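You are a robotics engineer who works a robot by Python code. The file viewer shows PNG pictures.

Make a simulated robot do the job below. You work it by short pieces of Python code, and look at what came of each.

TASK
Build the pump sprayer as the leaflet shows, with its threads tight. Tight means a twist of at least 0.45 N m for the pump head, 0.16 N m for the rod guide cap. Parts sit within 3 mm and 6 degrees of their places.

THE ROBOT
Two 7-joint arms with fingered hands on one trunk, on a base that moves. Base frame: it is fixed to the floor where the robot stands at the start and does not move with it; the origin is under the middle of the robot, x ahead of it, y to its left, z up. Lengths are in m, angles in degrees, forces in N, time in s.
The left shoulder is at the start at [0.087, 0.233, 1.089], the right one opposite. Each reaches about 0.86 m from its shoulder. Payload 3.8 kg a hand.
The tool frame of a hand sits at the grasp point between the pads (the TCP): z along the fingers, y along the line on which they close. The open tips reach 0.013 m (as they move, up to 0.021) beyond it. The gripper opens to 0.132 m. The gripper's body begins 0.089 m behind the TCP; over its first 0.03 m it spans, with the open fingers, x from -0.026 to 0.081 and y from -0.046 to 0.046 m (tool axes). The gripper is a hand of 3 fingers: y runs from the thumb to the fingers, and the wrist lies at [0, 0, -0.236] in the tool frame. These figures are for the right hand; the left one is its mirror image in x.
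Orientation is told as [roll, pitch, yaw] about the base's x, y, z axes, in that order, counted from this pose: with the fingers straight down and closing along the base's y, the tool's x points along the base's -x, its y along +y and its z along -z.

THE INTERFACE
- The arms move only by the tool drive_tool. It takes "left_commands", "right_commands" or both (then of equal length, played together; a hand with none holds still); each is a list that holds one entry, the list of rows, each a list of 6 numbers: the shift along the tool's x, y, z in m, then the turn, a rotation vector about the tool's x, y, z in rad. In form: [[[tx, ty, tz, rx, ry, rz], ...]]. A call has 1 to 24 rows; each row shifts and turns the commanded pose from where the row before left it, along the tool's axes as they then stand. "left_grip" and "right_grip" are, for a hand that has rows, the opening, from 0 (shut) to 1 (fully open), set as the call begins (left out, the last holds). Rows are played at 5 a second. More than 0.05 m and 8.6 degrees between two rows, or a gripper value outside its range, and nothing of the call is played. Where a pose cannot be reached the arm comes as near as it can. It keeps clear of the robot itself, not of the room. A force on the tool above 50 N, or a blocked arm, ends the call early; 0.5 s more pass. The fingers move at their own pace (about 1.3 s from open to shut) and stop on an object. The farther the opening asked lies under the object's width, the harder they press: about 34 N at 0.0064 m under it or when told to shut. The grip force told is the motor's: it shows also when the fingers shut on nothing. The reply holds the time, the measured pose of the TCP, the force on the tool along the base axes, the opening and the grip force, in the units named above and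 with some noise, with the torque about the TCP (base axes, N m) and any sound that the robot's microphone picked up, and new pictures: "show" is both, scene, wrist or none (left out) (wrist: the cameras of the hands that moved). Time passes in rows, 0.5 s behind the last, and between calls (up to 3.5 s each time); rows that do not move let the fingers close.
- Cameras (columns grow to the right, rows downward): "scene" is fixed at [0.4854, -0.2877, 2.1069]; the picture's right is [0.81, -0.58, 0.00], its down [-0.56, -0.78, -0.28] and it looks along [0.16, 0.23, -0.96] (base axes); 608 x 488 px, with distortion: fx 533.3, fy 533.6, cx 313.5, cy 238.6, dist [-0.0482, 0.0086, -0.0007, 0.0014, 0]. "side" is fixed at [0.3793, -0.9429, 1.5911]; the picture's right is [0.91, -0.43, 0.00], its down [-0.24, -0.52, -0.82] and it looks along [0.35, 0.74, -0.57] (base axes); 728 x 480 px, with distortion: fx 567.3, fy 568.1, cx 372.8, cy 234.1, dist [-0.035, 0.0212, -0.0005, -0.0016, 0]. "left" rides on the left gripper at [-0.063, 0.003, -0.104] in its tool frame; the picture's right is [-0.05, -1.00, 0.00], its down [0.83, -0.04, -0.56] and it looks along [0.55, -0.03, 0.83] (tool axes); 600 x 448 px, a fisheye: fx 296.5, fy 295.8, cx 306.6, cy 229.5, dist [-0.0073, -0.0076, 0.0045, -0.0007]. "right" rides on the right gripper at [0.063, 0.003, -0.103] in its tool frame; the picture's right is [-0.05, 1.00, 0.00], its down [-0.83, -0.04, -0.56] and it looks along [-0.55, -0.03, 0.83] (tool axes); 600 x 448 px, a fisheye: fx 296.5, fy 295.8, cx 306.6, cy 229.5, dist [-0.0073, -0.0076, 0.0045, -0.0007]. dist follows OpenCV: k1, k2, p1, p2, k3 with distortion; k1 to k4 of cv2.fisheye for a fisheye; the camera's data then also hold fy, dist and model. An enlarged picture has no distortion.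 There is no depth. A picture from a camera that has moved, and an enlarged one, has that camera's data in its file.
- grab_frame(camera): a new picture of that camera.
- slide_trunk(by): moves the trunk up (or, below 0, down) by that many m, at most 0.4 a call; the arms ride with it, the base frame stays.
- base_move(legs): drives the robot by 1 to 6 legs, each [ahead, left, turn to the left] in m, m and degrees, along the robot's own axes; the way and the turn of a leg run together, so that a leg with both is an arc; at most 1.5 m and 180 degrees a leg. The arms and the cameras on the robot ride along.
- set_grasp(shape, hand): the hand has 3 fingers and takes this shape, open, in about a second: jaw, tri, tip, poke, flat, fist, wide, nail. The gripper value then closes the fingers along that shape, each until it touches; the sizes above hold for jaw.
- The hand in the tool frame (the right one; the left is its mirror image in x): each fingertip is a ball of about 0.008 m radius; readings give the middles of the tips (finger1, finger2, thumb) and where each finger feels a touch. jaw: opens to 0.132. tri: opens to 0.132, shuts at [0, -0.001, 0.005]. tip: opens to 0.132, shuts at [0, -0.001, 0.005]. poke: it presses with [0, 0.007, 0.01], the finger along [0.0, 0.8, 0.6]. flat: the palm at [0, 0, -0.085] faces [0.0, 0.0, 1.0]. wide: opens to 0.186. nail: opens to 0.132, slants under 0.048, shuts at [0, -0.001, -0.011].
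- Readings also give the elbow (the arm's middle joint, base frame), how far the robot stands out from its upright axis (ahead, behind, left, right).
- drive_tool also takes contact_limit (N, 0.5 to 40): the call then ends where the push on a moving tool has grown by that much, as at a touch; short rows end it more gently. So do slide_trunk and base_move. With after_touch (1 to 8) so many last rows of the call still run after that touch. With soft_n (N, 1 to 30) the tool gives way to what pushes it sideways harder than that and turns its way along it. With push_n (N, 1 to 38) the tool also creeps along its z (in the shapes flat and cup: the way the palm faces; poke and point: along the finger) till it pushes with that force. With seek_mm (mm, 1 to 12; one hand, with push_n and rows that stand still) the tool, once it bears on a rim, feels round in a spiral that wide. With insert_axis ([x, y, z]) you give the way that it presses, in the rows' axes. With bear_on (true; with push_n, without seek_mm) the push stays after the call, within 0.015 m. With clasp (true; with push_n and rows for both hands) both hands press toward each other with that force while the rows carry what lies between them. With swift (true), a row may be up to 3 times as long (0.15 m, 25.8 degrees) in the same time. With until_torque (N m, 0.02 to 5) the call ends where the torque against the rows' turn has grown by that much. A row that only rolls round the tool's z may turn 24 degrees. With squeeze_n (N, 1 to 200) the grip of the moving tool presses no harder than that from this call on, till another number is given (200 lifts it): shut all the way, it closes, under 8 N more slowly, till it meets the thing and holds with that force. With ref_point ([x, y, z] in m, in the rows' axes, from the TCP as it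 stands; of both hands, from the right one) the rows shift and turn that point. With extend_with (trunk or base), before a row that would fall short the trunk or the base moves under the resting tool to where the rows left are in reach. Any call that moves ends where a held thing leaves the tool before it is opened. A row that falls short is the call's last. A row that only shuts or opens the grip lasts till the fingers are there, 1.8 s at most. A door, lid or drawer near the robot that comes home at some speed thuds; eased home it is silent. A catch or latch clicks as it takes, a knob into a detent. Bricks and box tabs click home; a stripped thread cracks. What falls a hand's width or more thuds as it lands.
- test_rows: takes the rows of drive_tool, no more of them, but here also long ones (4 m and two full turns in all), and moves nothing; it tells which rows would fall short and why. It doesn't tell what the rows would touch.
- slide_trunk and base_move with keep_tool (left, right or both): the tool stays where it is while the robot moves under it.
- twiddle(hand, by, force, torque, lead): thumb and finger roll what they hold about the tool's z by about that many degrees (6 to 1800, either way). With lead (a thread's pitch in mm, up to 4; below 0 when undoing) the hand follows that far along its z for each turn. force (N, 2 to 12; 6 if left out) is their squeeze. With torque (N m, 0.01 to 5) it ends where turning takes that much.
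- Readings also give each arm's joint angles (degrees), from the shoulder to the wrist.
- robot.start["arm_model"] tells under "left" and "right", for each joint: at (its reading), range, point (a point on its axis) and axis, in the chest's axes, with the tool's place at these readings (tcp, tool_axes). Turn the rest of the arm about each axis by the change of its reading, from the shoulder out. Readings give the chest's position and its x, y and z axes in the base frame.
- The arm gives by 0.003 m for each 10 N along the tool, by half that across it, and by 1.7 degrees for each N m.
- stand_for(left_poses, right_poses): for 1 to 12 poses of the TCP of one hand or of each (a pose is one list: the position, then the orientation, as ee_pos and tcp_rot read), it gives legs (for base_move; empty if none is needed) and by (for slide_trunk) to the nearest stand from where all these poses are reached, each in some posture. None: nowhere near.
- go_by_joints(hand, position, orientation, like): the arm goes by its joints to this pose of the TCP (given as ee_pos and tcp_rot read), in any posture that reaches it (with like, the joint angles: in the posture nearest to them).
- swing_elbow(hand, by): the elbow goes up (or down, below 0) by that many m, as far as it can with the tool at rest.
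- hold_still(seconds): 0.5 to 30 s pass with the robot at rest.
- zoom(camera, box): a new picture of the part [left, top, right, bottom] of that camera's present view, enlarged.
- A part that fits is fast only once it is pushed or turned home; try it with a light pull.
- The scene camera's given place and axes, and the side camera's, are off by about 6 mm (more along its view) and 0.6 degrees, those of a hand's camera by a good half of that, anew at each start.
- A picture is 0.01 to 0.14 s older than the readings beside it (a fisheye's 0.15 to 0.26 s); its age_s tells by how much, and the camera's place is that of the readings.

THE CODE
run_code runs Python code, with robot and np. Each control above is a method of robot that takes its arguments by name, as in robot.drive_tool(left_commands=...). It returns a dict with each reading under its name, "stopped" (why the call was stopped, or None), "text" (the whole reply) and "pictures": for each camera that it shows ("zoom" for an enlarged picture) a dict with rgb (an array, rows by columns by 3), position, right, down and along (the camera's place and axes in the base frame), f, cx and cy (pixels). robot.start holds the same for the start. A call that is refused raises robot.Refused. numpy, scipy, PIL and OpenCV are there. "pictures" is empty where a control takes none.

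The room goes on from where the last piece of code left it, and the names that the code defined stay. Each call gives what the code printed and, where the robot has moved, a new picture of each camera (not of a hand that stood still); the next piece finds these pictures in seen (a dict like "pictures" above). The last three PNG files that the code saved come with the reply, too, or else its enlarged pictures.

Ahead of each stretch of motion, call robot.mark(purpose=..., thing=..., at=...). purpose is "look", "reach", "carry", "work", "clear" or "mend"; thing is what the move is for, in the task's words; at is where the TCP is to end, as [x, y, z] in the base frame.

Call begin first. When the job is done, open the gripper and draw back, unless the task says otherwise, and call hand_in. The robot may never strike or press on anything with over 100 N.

Request:
begin()

```text
The code runs in /workdir/runs/start0.
time: 0.0
left_ee_pos: [0.4039, 0.1757, 1.1338]
left_tcp_rot: [0.0, 0.0, 0.0]
left_ft_force: [0.2, -0.6, 0.5]
left_moment: [-0.01, -0.01, 0.03]
left_gripper_width: 0.1318
left_grip_force: 0.1
left_shape: jaw
left_fingertips: [[-0.0117, 0.0744, 0.0058], [0.0108, 0.0738, 0.0047], [0.0, -0.0747, 0.0047]]
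left_joint angles: [135.3, 71.6, -59.4, 104.5, -56.0, 115.2, -15.4]
left_elbow: [0.308, 0.4214, 1.2287]
right_ee_pos: [0.3498, -0.1265, 1.2386]
right_tcp_rot: [0.1, 0.0, -0.2]
right_ft_force: [-0.1, 0.0, -0.8]
right_moment: [0.0, 0.01, -0.02]
right_gripper_width: 0.132
right_grip_force: 0.1
right_shape: jaw
right_fingertips: [[0.0119, 0.0742, 0.0054], [-0.0121, 0.0741, 0.005], [0.0, -0.0748, 0.0038]]
right_joint angles: [165.2, 65.0, -80.9, 91.8, 139.3, -115.2, -15.8]
right_elbow: [0.2636, -0.3688, 1.3262]
trunk travel left (down, up): [-0.375, 0.107]
robot x, y, heading: [0.0018, -0.0007, -0.0]
stands out: [0.49, 0.28, 0.493, 0.439]
chest position: [0.0412, -0.0007, 1.0739]
chest axes: [[0.8929, 0.0, -0.4503], [0.0, 1.0, 0.0], [0.4503, 0.0, 0.8929]]
at 0 s; pictures: scene, right, left, side
```

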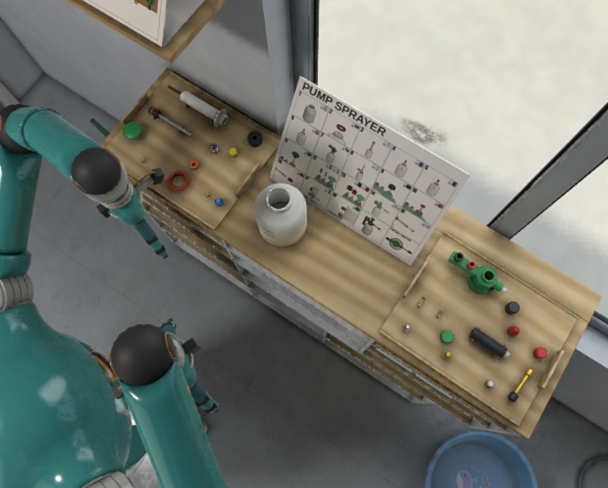

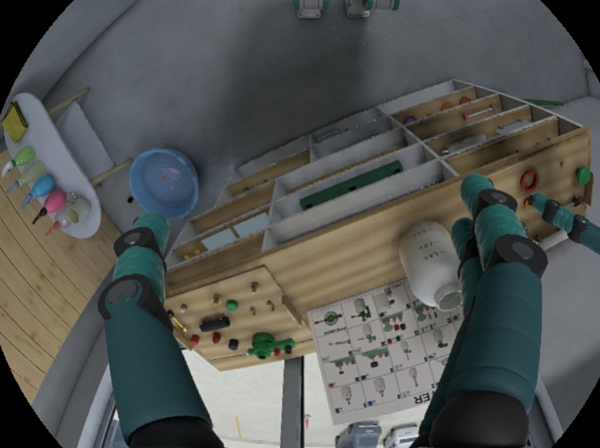

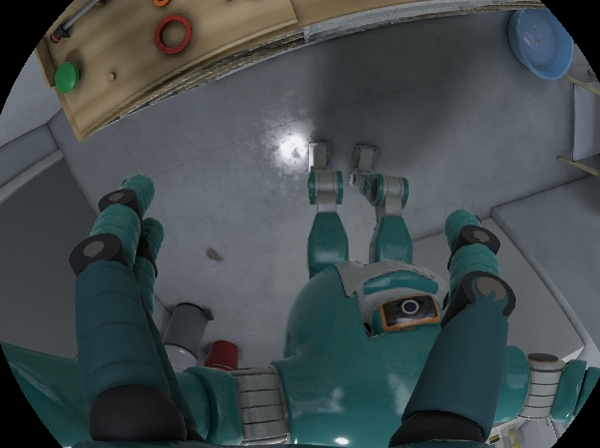

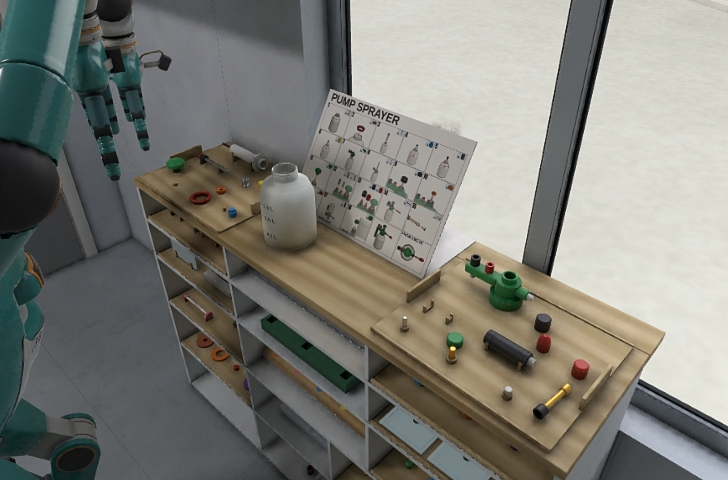

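```python
from PIL import Image
print(robot.start.keys())
print(robot.start['arm_model'])
def save(p,name): Image.fromarray(p['rgb']).save(name)
r=robot.zoom(camera='scene',box=[265,70,475,270]); save(r['pictures']['zoom'],'a.png'); print(r['text']); print(r['pictures']['zoom']['rgb'].shape)
r=robot.zoom(camera='side',box=[295,80,485,280]); save(r['pictures']['zoom'],'b.png')
```

```text
dict_keys(['stopped', 'text', 'time', 'left_ee_pos', 'left_tcp_rot', 'left_ft_force', 'left_moment', 'left_gripper_width', 'left_grip_force', 'left_shape', 'left_fingertips', 'left_joint angles', 'left_elbow', 'right_ee_pos', 'right_tcp_rot', 'right_ft_force', 'right_moment', 'right_gripper_width', 'right_grip_force', 'right_shape', 'right_fingertips', 'right_joint angles', 'right_elbow', 'trunk travel left (down, up)', 'robot x, y, heading', 'stands out', 'chest position', 'chest axes', 'pictures', 'arm_model'])
{'left': {'at': [135.29, 71.56, -59.39, 104.5, -56.03, 115.16, -15.42], 'range': [[-66.0, 170.0], [-23.0, 147.0], [-147.0, 147.0], [2.0, 144.0], [-164.0, 164.0], [-115.0, 115.0], [-172.0, 172.0]], 'point': [[0.02, 0.1739, 0.0], [0.0344, 0.2326, 0.0333], [0.074, 0.2959, 0.0948], [0.1704, 0.4218, 0.2581], [0.1853, 0.3521, 0.3278], [0.1901, 0.1756, 0.4266], [0.2148, 0.1756, 0.3775]], 'axis': [[0.0, -0.9553, -0.2955], [-0.7106, -0.2079, 0.6721], [-0.4099, -0.6541, -0.6357], [0.9028, -0.1913, -0.3852], [-0.0236, 0.8722, -0.4886], [0.8606, 0.2664, 0.434], [-0.4504, 0.0005, 0.8928]], 'slides': [False, False, False, False, False, False, False], 'tcp': [0.2965, 0.1755, 0.2156], 'tool_axes': [[-0.8928, -0.0006, -0.4504], [-0.0003, 1.0, -0.0007], [0.4504, -0.0005, -0.8928]]}, 'right': {'at': [165.18, 65.03, -80.9, 91.79, 139.29, -115.17, -15.8], 'range': [[-66.0, 170.0], [-23.0, 147.0], [-147.0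, 147.0], [2.0, 144.0], [-164.0, 164.0], [-115.0, 115.0], [-172.0, 172.0]], 'point': [[0.02, -0.1739, 0.0], [0.0252, -0.2311, 0.0383], [0.0418, -0.281, 0.1195], [0.0816, -0.3723, 0.3242], [0.0895, -0.3039, 0.3963], [0.0953, -0.1279, 0.496], [0.1201, -0.1278, 0.4469]], 'axis': [[0.0, -0.9553, 0.2955], [0.9667, -0.0756, -0.2443], [0.1717, -0.5164, 0.839], [-0.9846, -0.0602, 0.1644], [0.029, 0.8699, 0.4924], [0.8589, -0.2736, 0.4328], [0.4504, 0.0015, -0.8928]], 'slides': [False, False, False, False, False, False, False], 'tcp': [0.2018, -0.1275, 0.2849], 'tool_axes': [[-0.8928, 0.0013, -0.4504], [0.0005, 1.0, 0.0019], [0.4504, 0.0015, -0.8928]]}}
2.42 times; it has an f, cx and cy of its own
(486, 608, 3)
at 0 s; pictures: a.png, b.png
```

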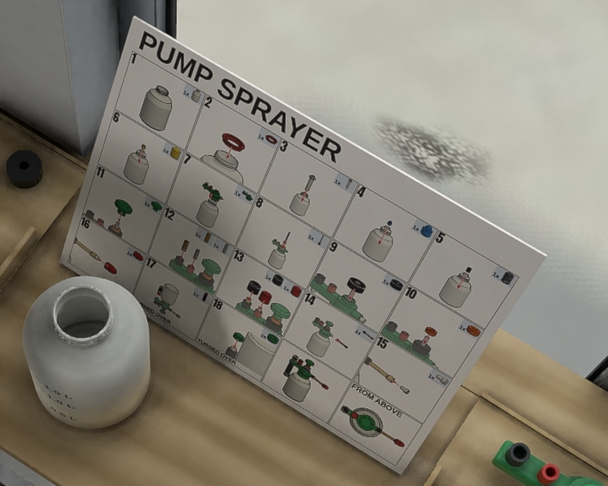

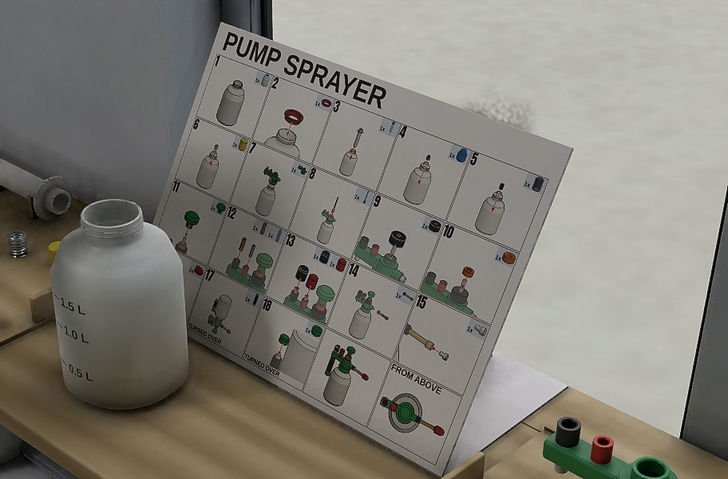

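```python
import cv2
cams={}
for k,v in robot.start['pictures'].items():
    print(k,{a:b for a,b in v.items() if a!='rgb'})
def zoom(cam,box,name=None):
    p=robot.zoom(camera=cam,box=[float(b) for b in box])['pictures']['zoom']
    if name: save(p,name)
    return p
p=zoom('scene',[285,85,385,165],'a.png'); print({a:b for a,b in p.items() if a!='rgb'})
p=zoom('scene',[365,130,465,210],'b.png')
p=zoom('scene',[275,135,375,215],'c.png')
```

```text
scene {'position': array([ 0.4854, -0.2877,  2.1069]), 'right': array([ 0.8146, -0.58  ,  0.    ]), 'down': array([-0.5564, -0.7814, -0.2825]), 'along': array([ 0.1638,  0.2301, -0.9593]), 'f': 533.3, 'cx': 313.5, 'cy': 238.6, 'fy': 533.6, 'dist': array([-0.0482,  0.0086, -0.0007,  0.0014,  0.    ]), 'model': 'radial', 'age_s': 0.107}
right {'position': array([ 0.2848, -0.1237,  1.3419]), 'right': array([0.0533, 0.9986, 0.0016]), 'down': array([ 0.8307, -0.0452,  0.5548]), 'along': array([ 0.5541, -0.0282, -0.8319]), 'f': 296.5, 'cx': 306.6, 'cy': 229.5, 'fy': 295.8, 'dist': array([-0.0073, -0.0076,  0.0045, -0.0007]), 'model': 'fisheye', 'age_s': 0.219}
left {'position': array([0.4662, 0.1799, 1.2365]), 'right': array([ 0.0524, -0.9986, -0.0014]), 'down': array([-0.831 , -0.0444,  0.5545]), 'along': array([-0.5537, -0.0279, -0.8322]), 'f': 296.5, 'cx': 306.6, 'cy': 229.5, 'fy': 295.8, 'dist': array([-0.0073, -0.0076,  0.0045, -0.0007]), 'model': 'fisheye', 'age_s': 0.243}
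side {'position': array([ 0.3793, -0.9429,  1.5911]), 'right': array([ 0.9052, -0.4251,  0.    ]), 'down': array([-0.2433, -0.5181, -0.82  ]), 'along': array([ 0.3486,  0.7422, -0.5724]), 'f': 567.3, 'cx': 372.8, 'cy': 234.1, 'fy': 568.1, 'dist': array([-0.035 ,  0.0212, -0.0005, -0.0016,  0.    ]), 'model': 'radial', 'age_s': 0.109}
{'position': array([ 0.4854, -0.2877,  2.1069]), 'right': array([ 0.8146, -0.58  ,  0.    ]), 'down': array([-0.5564, -0.7814, -0.2825]), 'along': array([ 0.1638,  0.2301, -0.9593]), 'f': 3220.2, 'cx': 174.0, 'cy': 930.6, 'age_s': 0.107}
at 0 s; pictures: a.png, b.png, c.png
```

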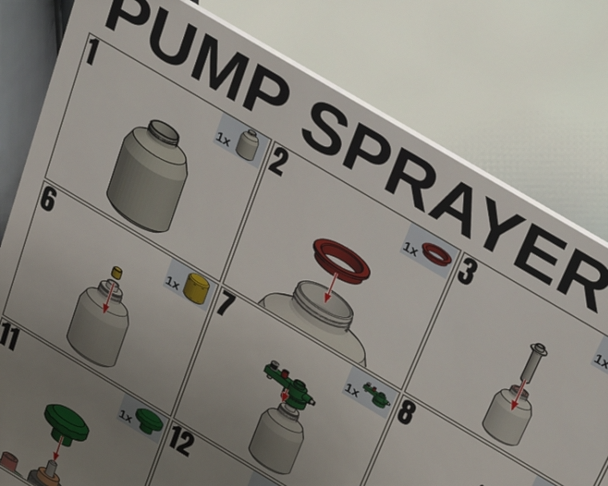

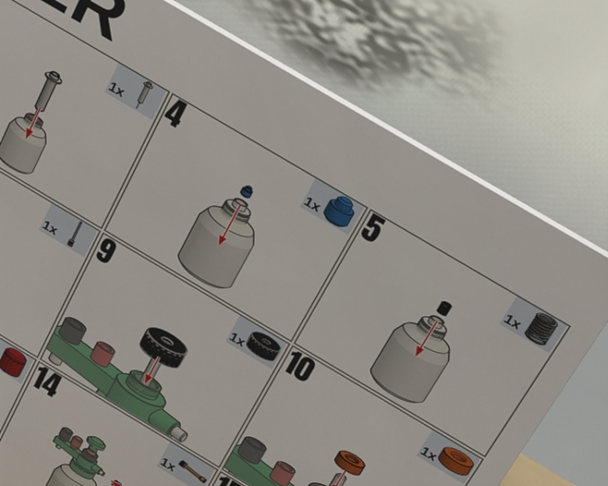

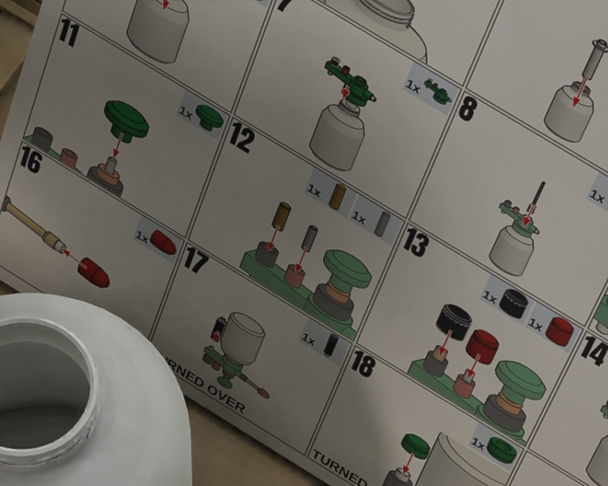

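```python
def ray(p,u,v):
    u=np.atleast_1d(np.array(u,float));v=np.atleast_1d(np.array(v,float))
    m=p.get('model')
    fy=p.get('fy',p['f'])
    K=np.array([[p['f'],0,p['cx']],[0,fy,p['cy']],[0,0,1]])
    pts=np.stack([u,v],-1).reshape(-1,1,2)
    if m=='fisheye': n=cv2.fisheye.undistortPoints(pts,K,np.array(p['dist'],float)).reshape(-1,2)
    elif m=='radial': n=cv2.undistortPoints(pts,K,np.array(p['dist'],float)).reshape(-1,2)
    else: n=np.stack([(u-p['cx'])/p['f'],(v-p['cy'])/fy],-1)
    d=n[:,:1]*p['right']+n[:,1:]*p['down']+p['along']
    d/=np.linalg.norm(d,axis=1,keepdims=True)
    return d[0] if len(d)==1 else d
def proj(p,X):
    X=np.atleast_2d(np.array(X,float))-p['position']
    c=np.stack([X@p['right'],X@p['down'],X@p['along']],-1)
    fy=p.get('fy',p['f']); m=p.get('model')
    x=c[:,0]/c[:,2]; y=c[:,1]/c[:,2]
    if m=='fisheye':
        r=np.hypot(c[:,0],c[:,1]); th=np.arctan2(r,c[:,2]); k=p['dist']
        td=th*(1+k[0]*th**2+k[1]*th**4+k[2]*th**6+k[3]*th**8)
        x=c[:,0]/np.maximum(r,1e-9)*td; y=c[:,1]/np.maximum(r,1e-9)*td
    elif m=='radial':
        k=p['dist']; r2=x*x+y*y; g=1+k[0]*r2+k[1]*r2**2+k[4]*r2**3
        x,y=x*g+2*k[2]*x*y+k[3]*(r2+2*x*x), y*g+k[2]*(r2+2*y*y)+2*k[3]*x*y
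    o=np.stack([p['f']*x+p['cx'],fy*y+p['cy']],-1)
    return o[0] if len(o)==1 else o
def onz(p,u,v,z):
    d=ray(p,u,v); return p['position']+d*(z-p['position'][2])/d[2]
def tri(*obs):
    A=np.zeros((3,3));b=np.zeros(3);L=[]
    for p,u,v in obs:
        d=ray(p,u,v);M=np.eye(3)-np.outer(d,d);A+=M;b+=M@p['position'];L.append((M,p['position']))
    X=np.linalg.solve(A,b)
    return X,[round(float(np.linalg.norm(M@(X-o))*1000),1) for M,o in L]
np.set_printoptions(precision=4,suppress=True,linewidth=160)
pa=zoom('scene',[265,70,475,270]); pb=zoom('side',[295,80,485,280])
ca=[(134,17),(547,256),(400,474),(59,262)]
cb=[(222,23),(572,150),(443,476),None]
C=[]
for a,b in zip(ca,cb):
    if b: X,e=tri((pa,*a),(pb,*b)); print(X,e); C.append(X)
def leaf(cam,u0,u1,v0,v1,W=1400):
    # u along top edge, v down the leaflet
    P=C[0]; U=C[1]-C[0]; V=C[2]-C[1]
    H=int(W*(v1-v0)*np.linalg.norm(V)/((u1-u0)*np.linalg.norm(U)))
    uu,vv=np.meshgrid(np.linspace(u0,u1,W),np.linspace(v0,v1,H))
    X=P+uu.reshape(-1,1)*U+vv.reshape(-1,1)*V
    q=proj(robot.start['pictures'][cam],X)
    lo=q.min(0)-3;hi=q.max(0)+3
    out=np.zeros((H,W,3),np.uint8)
    for x in np.arange(lo[0],hi[0],70):
        for y in np.arange(lo[1],hi[1],60):
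            p=zoom(cam,[x-8,y-8,x+78,y+68])
            m=((q[:,0]>=x)&(q[:,0]<x+70)&(q[:,1]>=y)&(q[:,1]<y+60)).reshape(H,W)
            z=proj(p,X).reshape(H,W,2).astype(np.float32)
            im=cv2.remap(p['rgb'],z[...,0],z[...,1],cv2.INTER_CUBIC)
            out[m]=im[m]
    return out
L1=leaf('scene',0,1,0.1,1,1800)
L2=leaf('side',0,1,0.1,1,1800)
def br(im,g=1.5): return np.clip(im.astype(float)*g,0,255).astype(np.uint8)
Image.fromarray(br(L1)).save('a.png');Image.fromarray(br(L2)).save('b.png')
```

```text
[0.8412 0.2663 1.1067] [2.8, 2.8]
[ 0.9908 -0.1226  1.1087] [2.4, 2.4]
[ 0.8513 -0.1772  0.8558] [1.1, 1.1]
at 0 s; pictures: a.png, b.png
```

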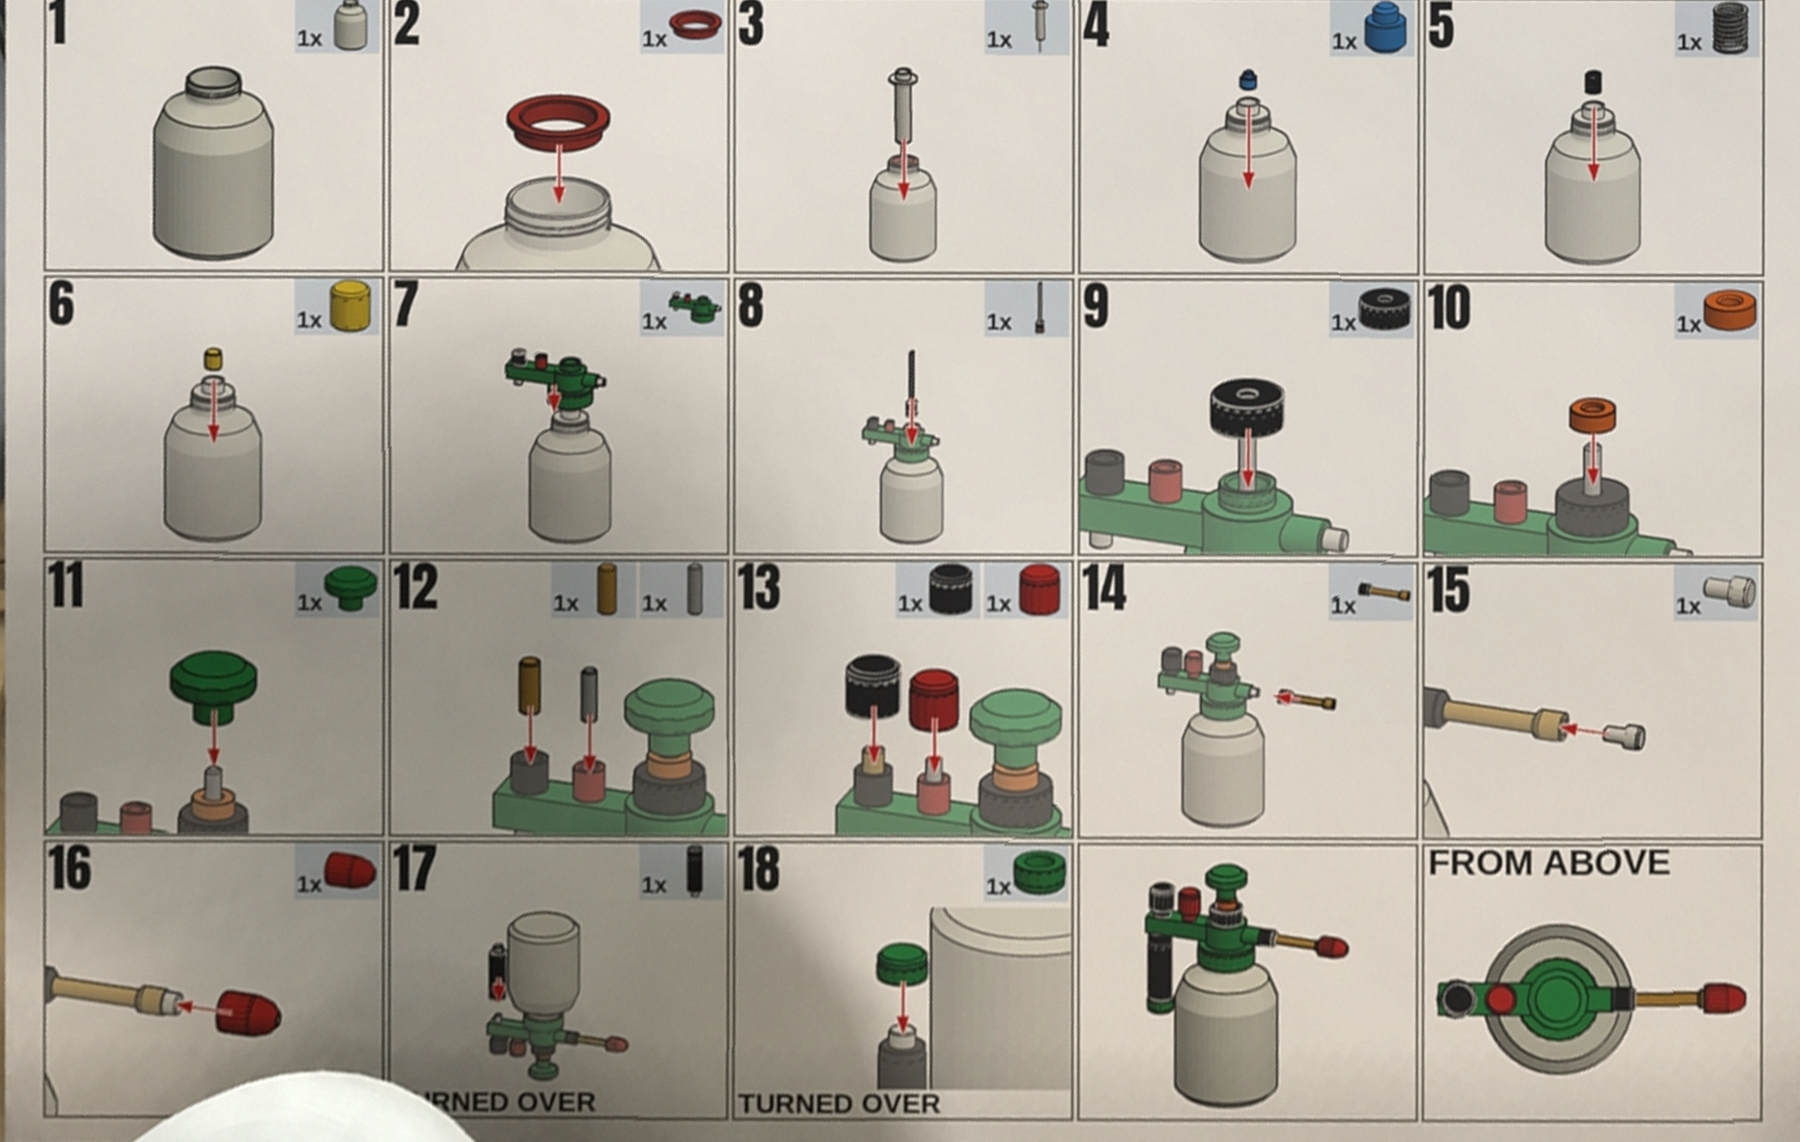

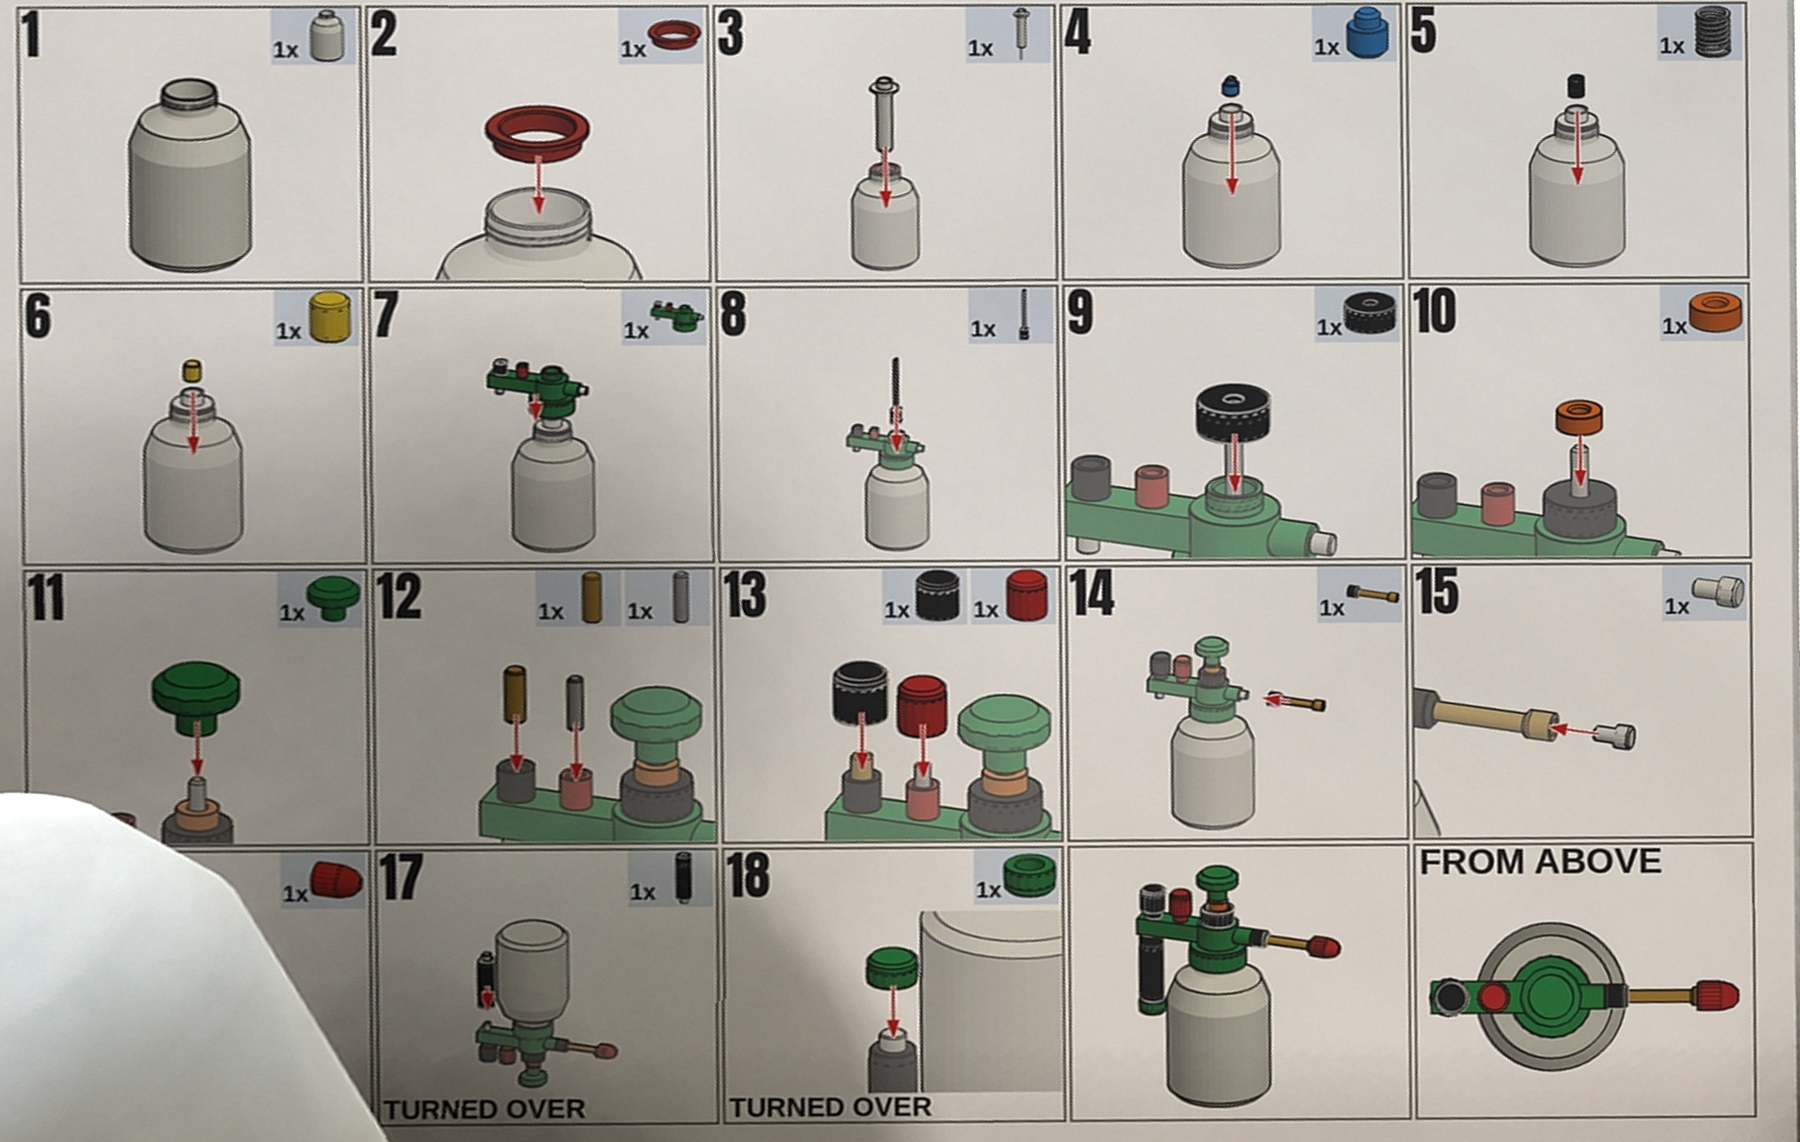

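```python
zoom('scene',[100,65,280,230],'a.png');zoom('side',[135,135,285,235],'b.png');zoom('scene',[375,235,595,435],'c.png')
```

```text
at 0 s; pictures: a.png, b.png, c.png
```

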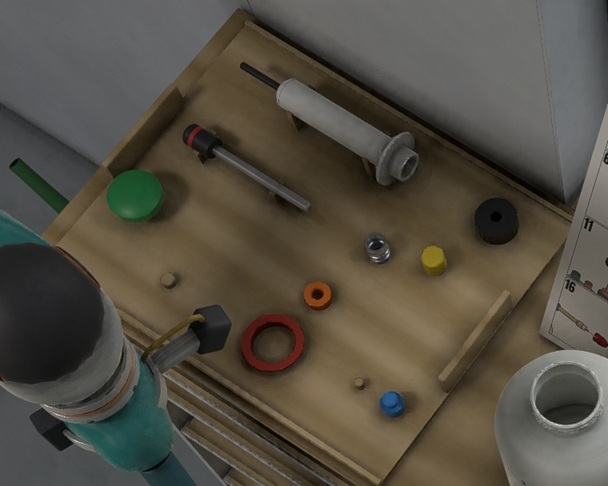

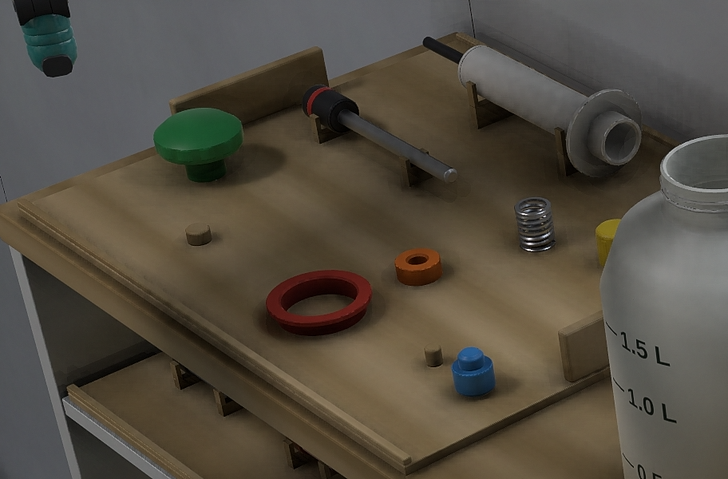

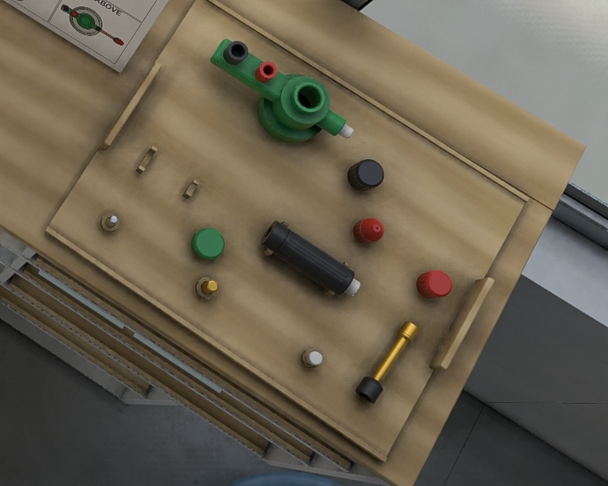

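```python
zoom('side',[385,240,545,345],'a.png');zoom('side',[385,300,545,405],'b.png');zoom('side',[480,300,640,425],'c.png')
```

```text
at 0 s; pictures: a.png, b.png, c.png
```

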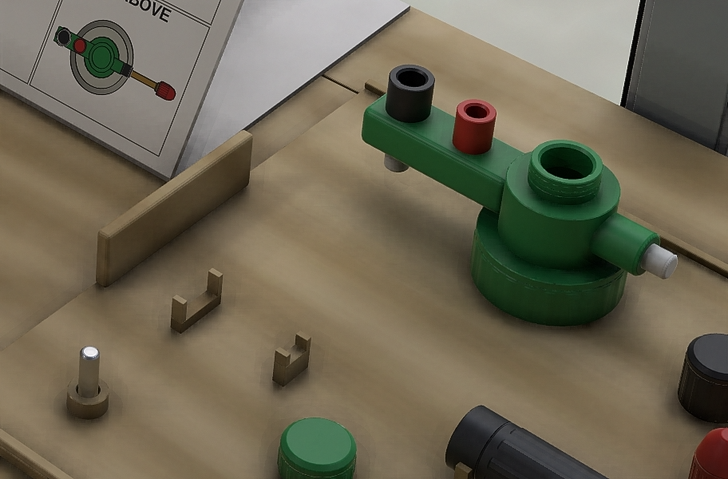

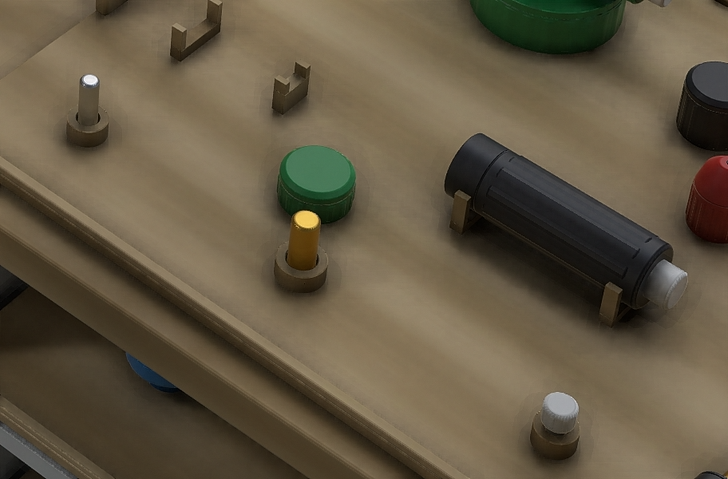

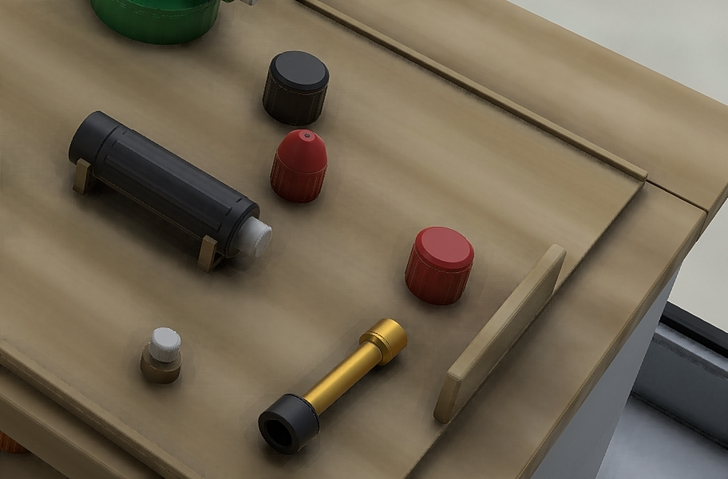

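```python
import time
S0=robot.start['pictures']
def zat(cam,X,half=0.06,pic=None):
    p=pic or S0[cam]
    q=proj(p,X); d=np.linalg.norm(np.array(X)-p['position']); h=half/d*p['f']
    H,W=p['rgb'].shape[:2]
    return zoom(cam,[q[0]-h*W/H,q[1]-h,q[0]+h*W/H,q[1]+h])
obs={'neck':((279,197),(285,170)),'knob':((131,130),(176,162)),'ring':((178,181),(201,197)),'orange':((194,164),(221,190)),'blue':((219,201),(232,211)),'spring':((214,148),(245,180)),
'head':((488,275),(509,274)),'blk':((513,307),(543,317)),'noz':((515,330),(544,336)),'red':((542,353),(581,363)),'swirl':((490,384),(508,390)),'brass':((448,354),(452,346)),'steel':((408,327),(404,318)),'gcap':((447,336),(455,338))}
for k,(a,b) in obs.items(): print(k,*tri((S0['scene'],*a),(S0['side'],*b)))
pa=zoom('scene',[240,170,330,250],'a.png'); pb=zoom('side',[230,155,350,255],'b.png')
```

```text
neck [0.6635 0.095  1.0163] [1.6, 1.6]
knob [0.4796 0.5198 0.8748] [1.2, 1.2]
ring [0.5067 0.3343 0.8589] [0.4, 0.4]
orange [0.5625 0.3524 0.8558] [2.6, 2.6]
blue [0.5608 0.2255 0.8661] [1.8, 1.8]
spring [0.6269 0.3538 0.8687] [2.5, 2.5]
head [ 0.9606 -0.3047  0.9244] [0.0, 0.0]
blk [ 0.9735 -0.3969  0.8882] [0.4, 0.4]
noz [ 0.9406 -0.439   0.8928] [0.5, 0.5]
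red [ 0.9563 -0.514   0.8924] [0.3, 0.3]
swirl [ 0.8216 -0.4993  0.8793] [1.9, 1.9]
brass [ 0.7833 -0.3914  0.8936] [1.8, 1.8]
steel [ 0.7473 -0.291   0.8869] [0.0, 0.0]
gcap [ 0.8119 -0.36    0.8716] [1.0, 1.0]
at 0 s; pictures: a.png, b.png
```

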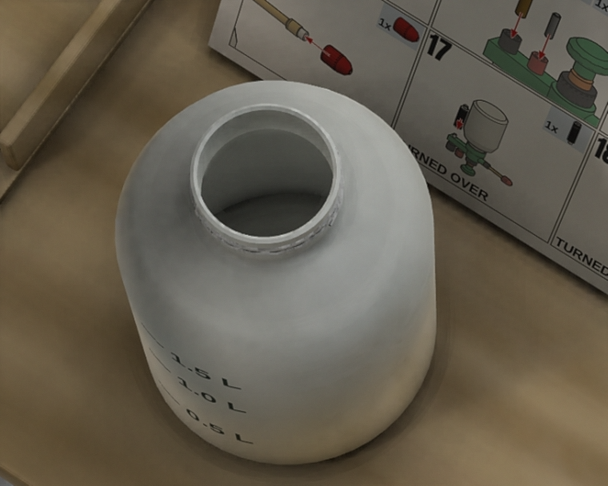

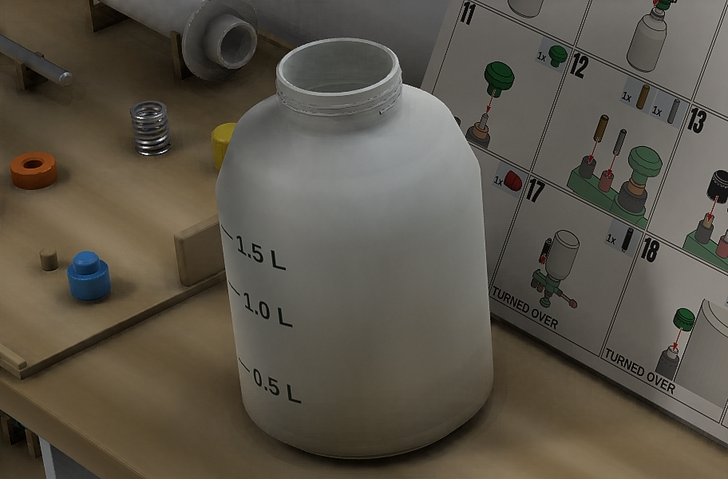

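```python
pa=zoom('side',[60,95,190,190],'a.png'); pb=zoom('scene',[90,160,200,270],'b.png'); pc=zoom('right',[400,150,560,290],'c.png')
from scipy.spatial.transform import Rotation as Rot
R0=np.array([[-1,0,0],[0,1,0],[0,0,-1.]])
def Rof(rpy): return Rot.from_euler('xyz',rpy,degrees=True).as_matrix()@R0
def rpyof(R): return Rot.from_matrix(R@R0.T).as_euler('xyz',degrees=True)
st=robot.start
for h,p in (('left',pa),('left',pb),('right',pc)):
    T=np.array(st[h+'_ee_pos'])+np.array(st[h+'_fingertips'])@Rof(st[h+'_tcp_rot']).T
    print(proj(p,T))
print({a:b for a,b in pc.items() if a!='rgb'})
```

```text
[[452.7355  96.5819]
 [394.3715 103.9249]
 [468.3005 244.6057]]
[[228.9014 114.2243]
 [184.9282 141.4466]
 [376.0869 388.4222]]
[[ 204.319   222.3763]
 [ 167.81    337.7212]
 [-616.2921  320.6562]]
{'position': array([ 0.2848, -0.1237,  1.3419]), 'right': array([0.0533, 0.9986, 0.0016]), 'down': array([ 0.8307, -0.0452,  0.5548]), 'along': array([ 0.5541, -0.0282, -0.8319]), 'f': 677.6, 'cx': -221.2, 'cy': 332.4, 'age_s': 0.219}
at 0 s; pictures: a.png, b.png, c.png
```

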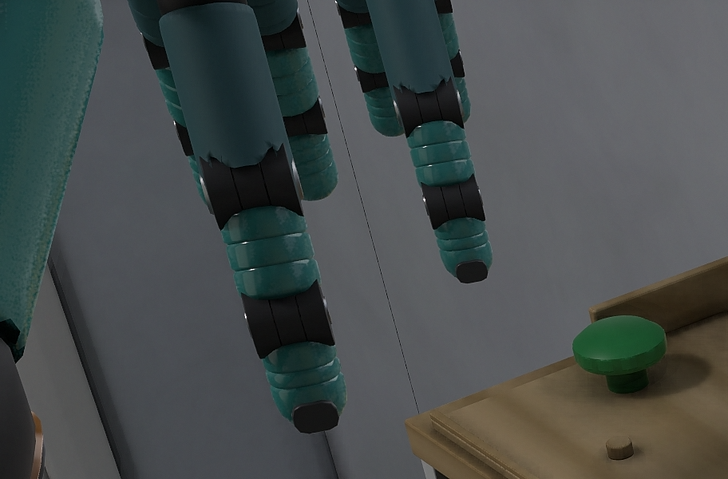

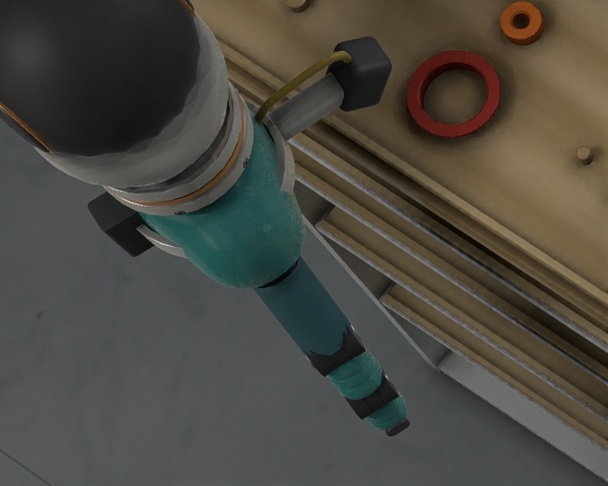

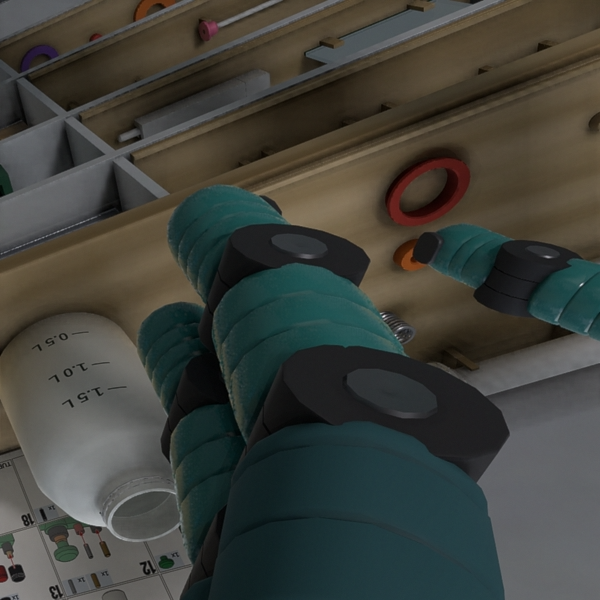

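```python
t=time.time()
for i in range(3):
    r=robot.grab_frame(camera='right'); p=r['pictures']['right']; print(r.keys(), p['position'],p['along'],p['age_s'])
print(time.time()-t)
print(repr(p['position'][0]),repr(robot.start['left_ee_pos']))
AM=robot.start['arm_model']
def fk_chest(h,q,full=False):
    m=AM[h]; R=np.eye(3); t=np.zeros(3); pts=[];axs=[]
    for i in range(7):
        a=np.array(m['axis'][i]); a=a/np.linalg.norm(a); p=np.array(m['point'][i])
        pts.append(R@p+t); axs.append(R@a)
        Ri=Rot.from_rotvec(a*np.radians(q[i]-m['at'][i])).as_matrix()
        t=t+R@(p-Ri@p); R=R@Ri
    P=R@np.array(m['tcp'])+t; A=R@np.array(m['tool_axes']).T
    return (P,A,np.array(pts),np.array(axs)) if full else (P,A)
def chest(st): return np.array(st['chest position']),np.array(st['chest axes']).T
c,Rc=chest(st)
for h in ('left','right'):
    P,A,pts,axs=fk_chest(h,st[h+'_joint angles'],True)
    print(c+Rc@P,st[h+'_ee_pos'],rpyof(Rc@A)); print(c+pts@Rc.T); print(axs@Rc.T)
print(robot.stand_for(left_poses=[[0.48,0.52,0.87,0,0,21],[0.66,0.095,1.15,0,0,0],[0.66,0.42,0.87,0,0,-69]],right_poses=[[0.96,-0.30,0.89,0,0,111],[0.956,-0.514,0.87,0,0,21],[0.66,0.095,1.15,0,0,21]]))
```

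```text
dict_keys(['stopped', 'text', 'taken', 'pictures']) [ 0.2848 -0.1237  1.3419] [ 0.5541 -0.0282 -0.8319] 0.219
dict_keys(['stopped', 'text', 'taken', 'pictures']) [ 0.2848 -0.1237  1.3419] [ 0.5541 -0.0282 -0.8319] 0.219
dict_keys(['stopped', 'text', 'taken', 'pictures']) [ 0.2848 -0.1237  1.3419] [ 0.5541 -0.0282 -0.8319] 0.219
1.9383959770202637
np.float64(0.2848) [0.4039, 0.1757, 1.1338]
[0.4029 0.1751 1.133 ] [0.4039, 0.1757, 1.1338] [-0.0051  0.0178  0.0791]
[[0.0591 0.1732 1.0649]
 [0.0869 0.2319 1.0881]
 [0.1499 0.2952 1.1252]
 [0.3094 0.4213 1.2276]
 [0.3541 0.3516 1.2832]
 [0.403  0.1751 1.3693]
 [0.4029 0.1752 1.3143]]
[[-0.1331 -0.9553 -0.2639]
 [-0.332  -0.2079  0.9201]
 [-0.6518 -0.6546 -0.3831]
 [ 0.6329 -0.191  -0.7503]
 [-0.2416  0.872  -0.4258]
 [ 0.9638  0.2668 -0.0003]
 [ 0.0003  0.0001  1.    ]]
[ 0.3495 -0.1281  1.2374] [0.3498, -0.1265, 1.2386] [ 0.0308 -0.0082 -0.0395]
[[ 0.0591 -0.1746  1.0649]
 [ 0.0809 -0.2318  1.0968]
 [ 0.1323 -0.2817  1.1618]
 [ 0.26   -0.3728  1.3267]
 [ 0.2995 -0.3044  1.3875]
 [ 0.3495 -0.1283  1.4739]
 [ 0.3495 -0.1283  1.4189]]
[[ 0.1331 -0.9553  0.2639]
 [ 0.7534 -0.0755 -0.6532]
 [ 0.5311 -0.5159  0.6721]
 [-0.8052 -0.0603  0.5899]
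 [ 0.247   0.8702  0.4263]
 [ 0.962  -0.273  -0.    ]
 [ 0.0001  0.0006 -1.    ]]
{'stopped': None, 'text': 'legs: [[0.3, -0.075, 0.0], [0.0, 0.0, 30.0]]\nby: 0.0', 'legs': [[0.3, -0.075, 0.0], [0.0, 0.0, 30.0]], 'by': 0.0, 'pictures': {}}
at 0 s; pictures: scene, side
```

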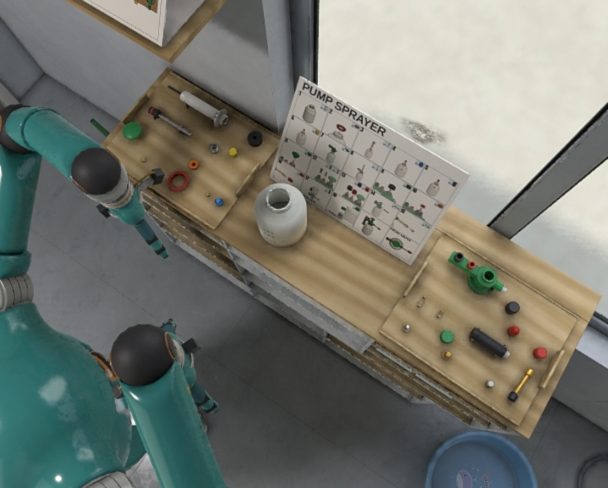

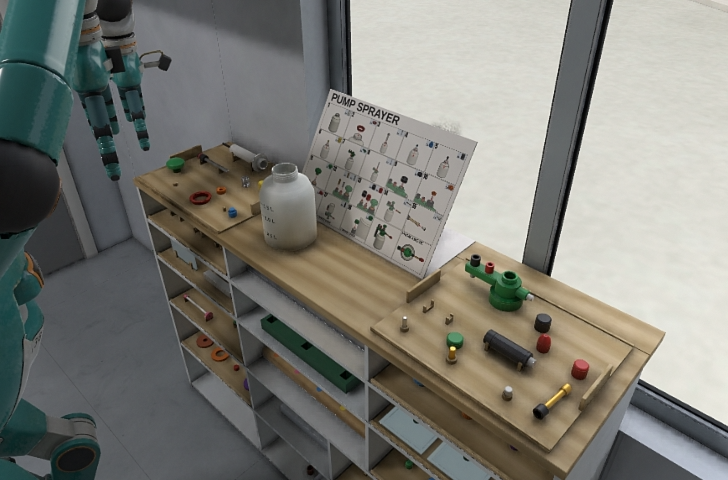

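```python
CORR={k:np.zeros(6) for k in ('scene','side','left','right')}
def fix(p,cam=None,c=None):
    cam=cam or p['cam']; c=CORR[cam] if c is None else c
    Rm=np.stack([p['right'],p['down'],p['along']],1); U,_,Vt=np.linalg.svd(Rm); Rm=U@Vt
    Rn=Rm@Rot.from_rotvec(c[3:]).as_matrix()
    q=dict(p); q['position']=p['position']+Rm@c[:3]; q['right'],q['down'],q['along']=Rn.T; q['cam']=cam; q['raw']=p
    return q
def zoom(cam,box,name=None):
    p=robot.zoom(camera=cam,box=[float(b) for b in box])['pictures']['zoom']; p['cam']=cam
    if name: save(p,name)
    return p
def grab(cam):
    p=robot.grab_frame(camera=cam)['pictures'][cam]; p['cam']=cam; return p
def tiles(cam,box,w=100,h=76,ov=12):
    out=[]
    nx=max(1,int(np.ceil((box[2]-box[0]-ov)/(w-ov)))); ny=max(1,int(np.ceil((box[3]-box[1]-ov)/(h-ov))))
    for x in np.linspace(box[0],max(box[0],box[2]-w),nx):
        for y in np.linspace(box[1],max(box[1],box[3]-h),ny):
            out.append(zoom(cam,[x,y,x+w,y+h]))
    return out
def sample(ts,X,shape,fixed=True):
    # mosaic of tiles at world points X
    out=np.zeros(shape+(3,),np.uint8); best=np.full(shape,-1e9)
    for p in ts:
        q=fix(p) if fixed else p
        z=proj(q,X).reshape(shape+(2,)).astype(np.float32); H,W=p['rgb'].shape[:2]
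        m=np.minimum(np.minimum(z[...,0],W-1-z[...,0]),np.minimum(z[...,1],H-1-z[...,1]))
        m=np.where(((X-q['position'])@q['along']).reshape(shape)>0,m,-1)
        k=(m>1)&(m>best)
        if k.any():
            im=cv2.remap(p['rgb'],z[...,0],z[...,1],cv2.INTER_CUBIC); out[k]=im[k]; best[k]=m[k]
    return out
t=time.time()
ST={}
ST['scene0']=tiles('scene',[265,70,475,270])+tiles('scene',[100,65,280,230])+tiles('scene',[375,235,595,435])
ST['side0']=tiles('side',[295,80,485,280],120,79)+tiles('side',[135,135,315,255],120,79)+tiles('side',[370,240,640,450],120,79)
ST['right0']=tiles('right',[300,275,470,425],100,75)+tiles('right',[160,270,310,375],100,75)+tiles('right',[480,130,595,230],100,75)
ST['left0']=tiles('left',[35,0,215,125],100,75)
print(time.time()-t,[len(v) for v in ST.values()])
def leafgrid(W=1200):
    U=C[1]-C[0]; V=C[2]-C[1]; H=int(W*np.linalg.norm(V)/np.linalg.norm(U))
    uu,vv=np.meshgrid(np.linspace(0,1,W),np.linspace(0,1,H))
    return C[0]+uu.reshape(-1,1)*U+vv.reshape(-1,1)*V,(H,W)
LX,Lsh=leafgrid()
for k,n in (('scene0','a'),('side0','b'),('right0','c')): Image.fromarray(br(sample(ST[k],LX,Lsh))).resize((800,560)).save(n+'.png')
```

```text
29.11665654182434 [24, 19, 14, 4]
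at 0 s; pictures: a.png, b.png, c.png
```

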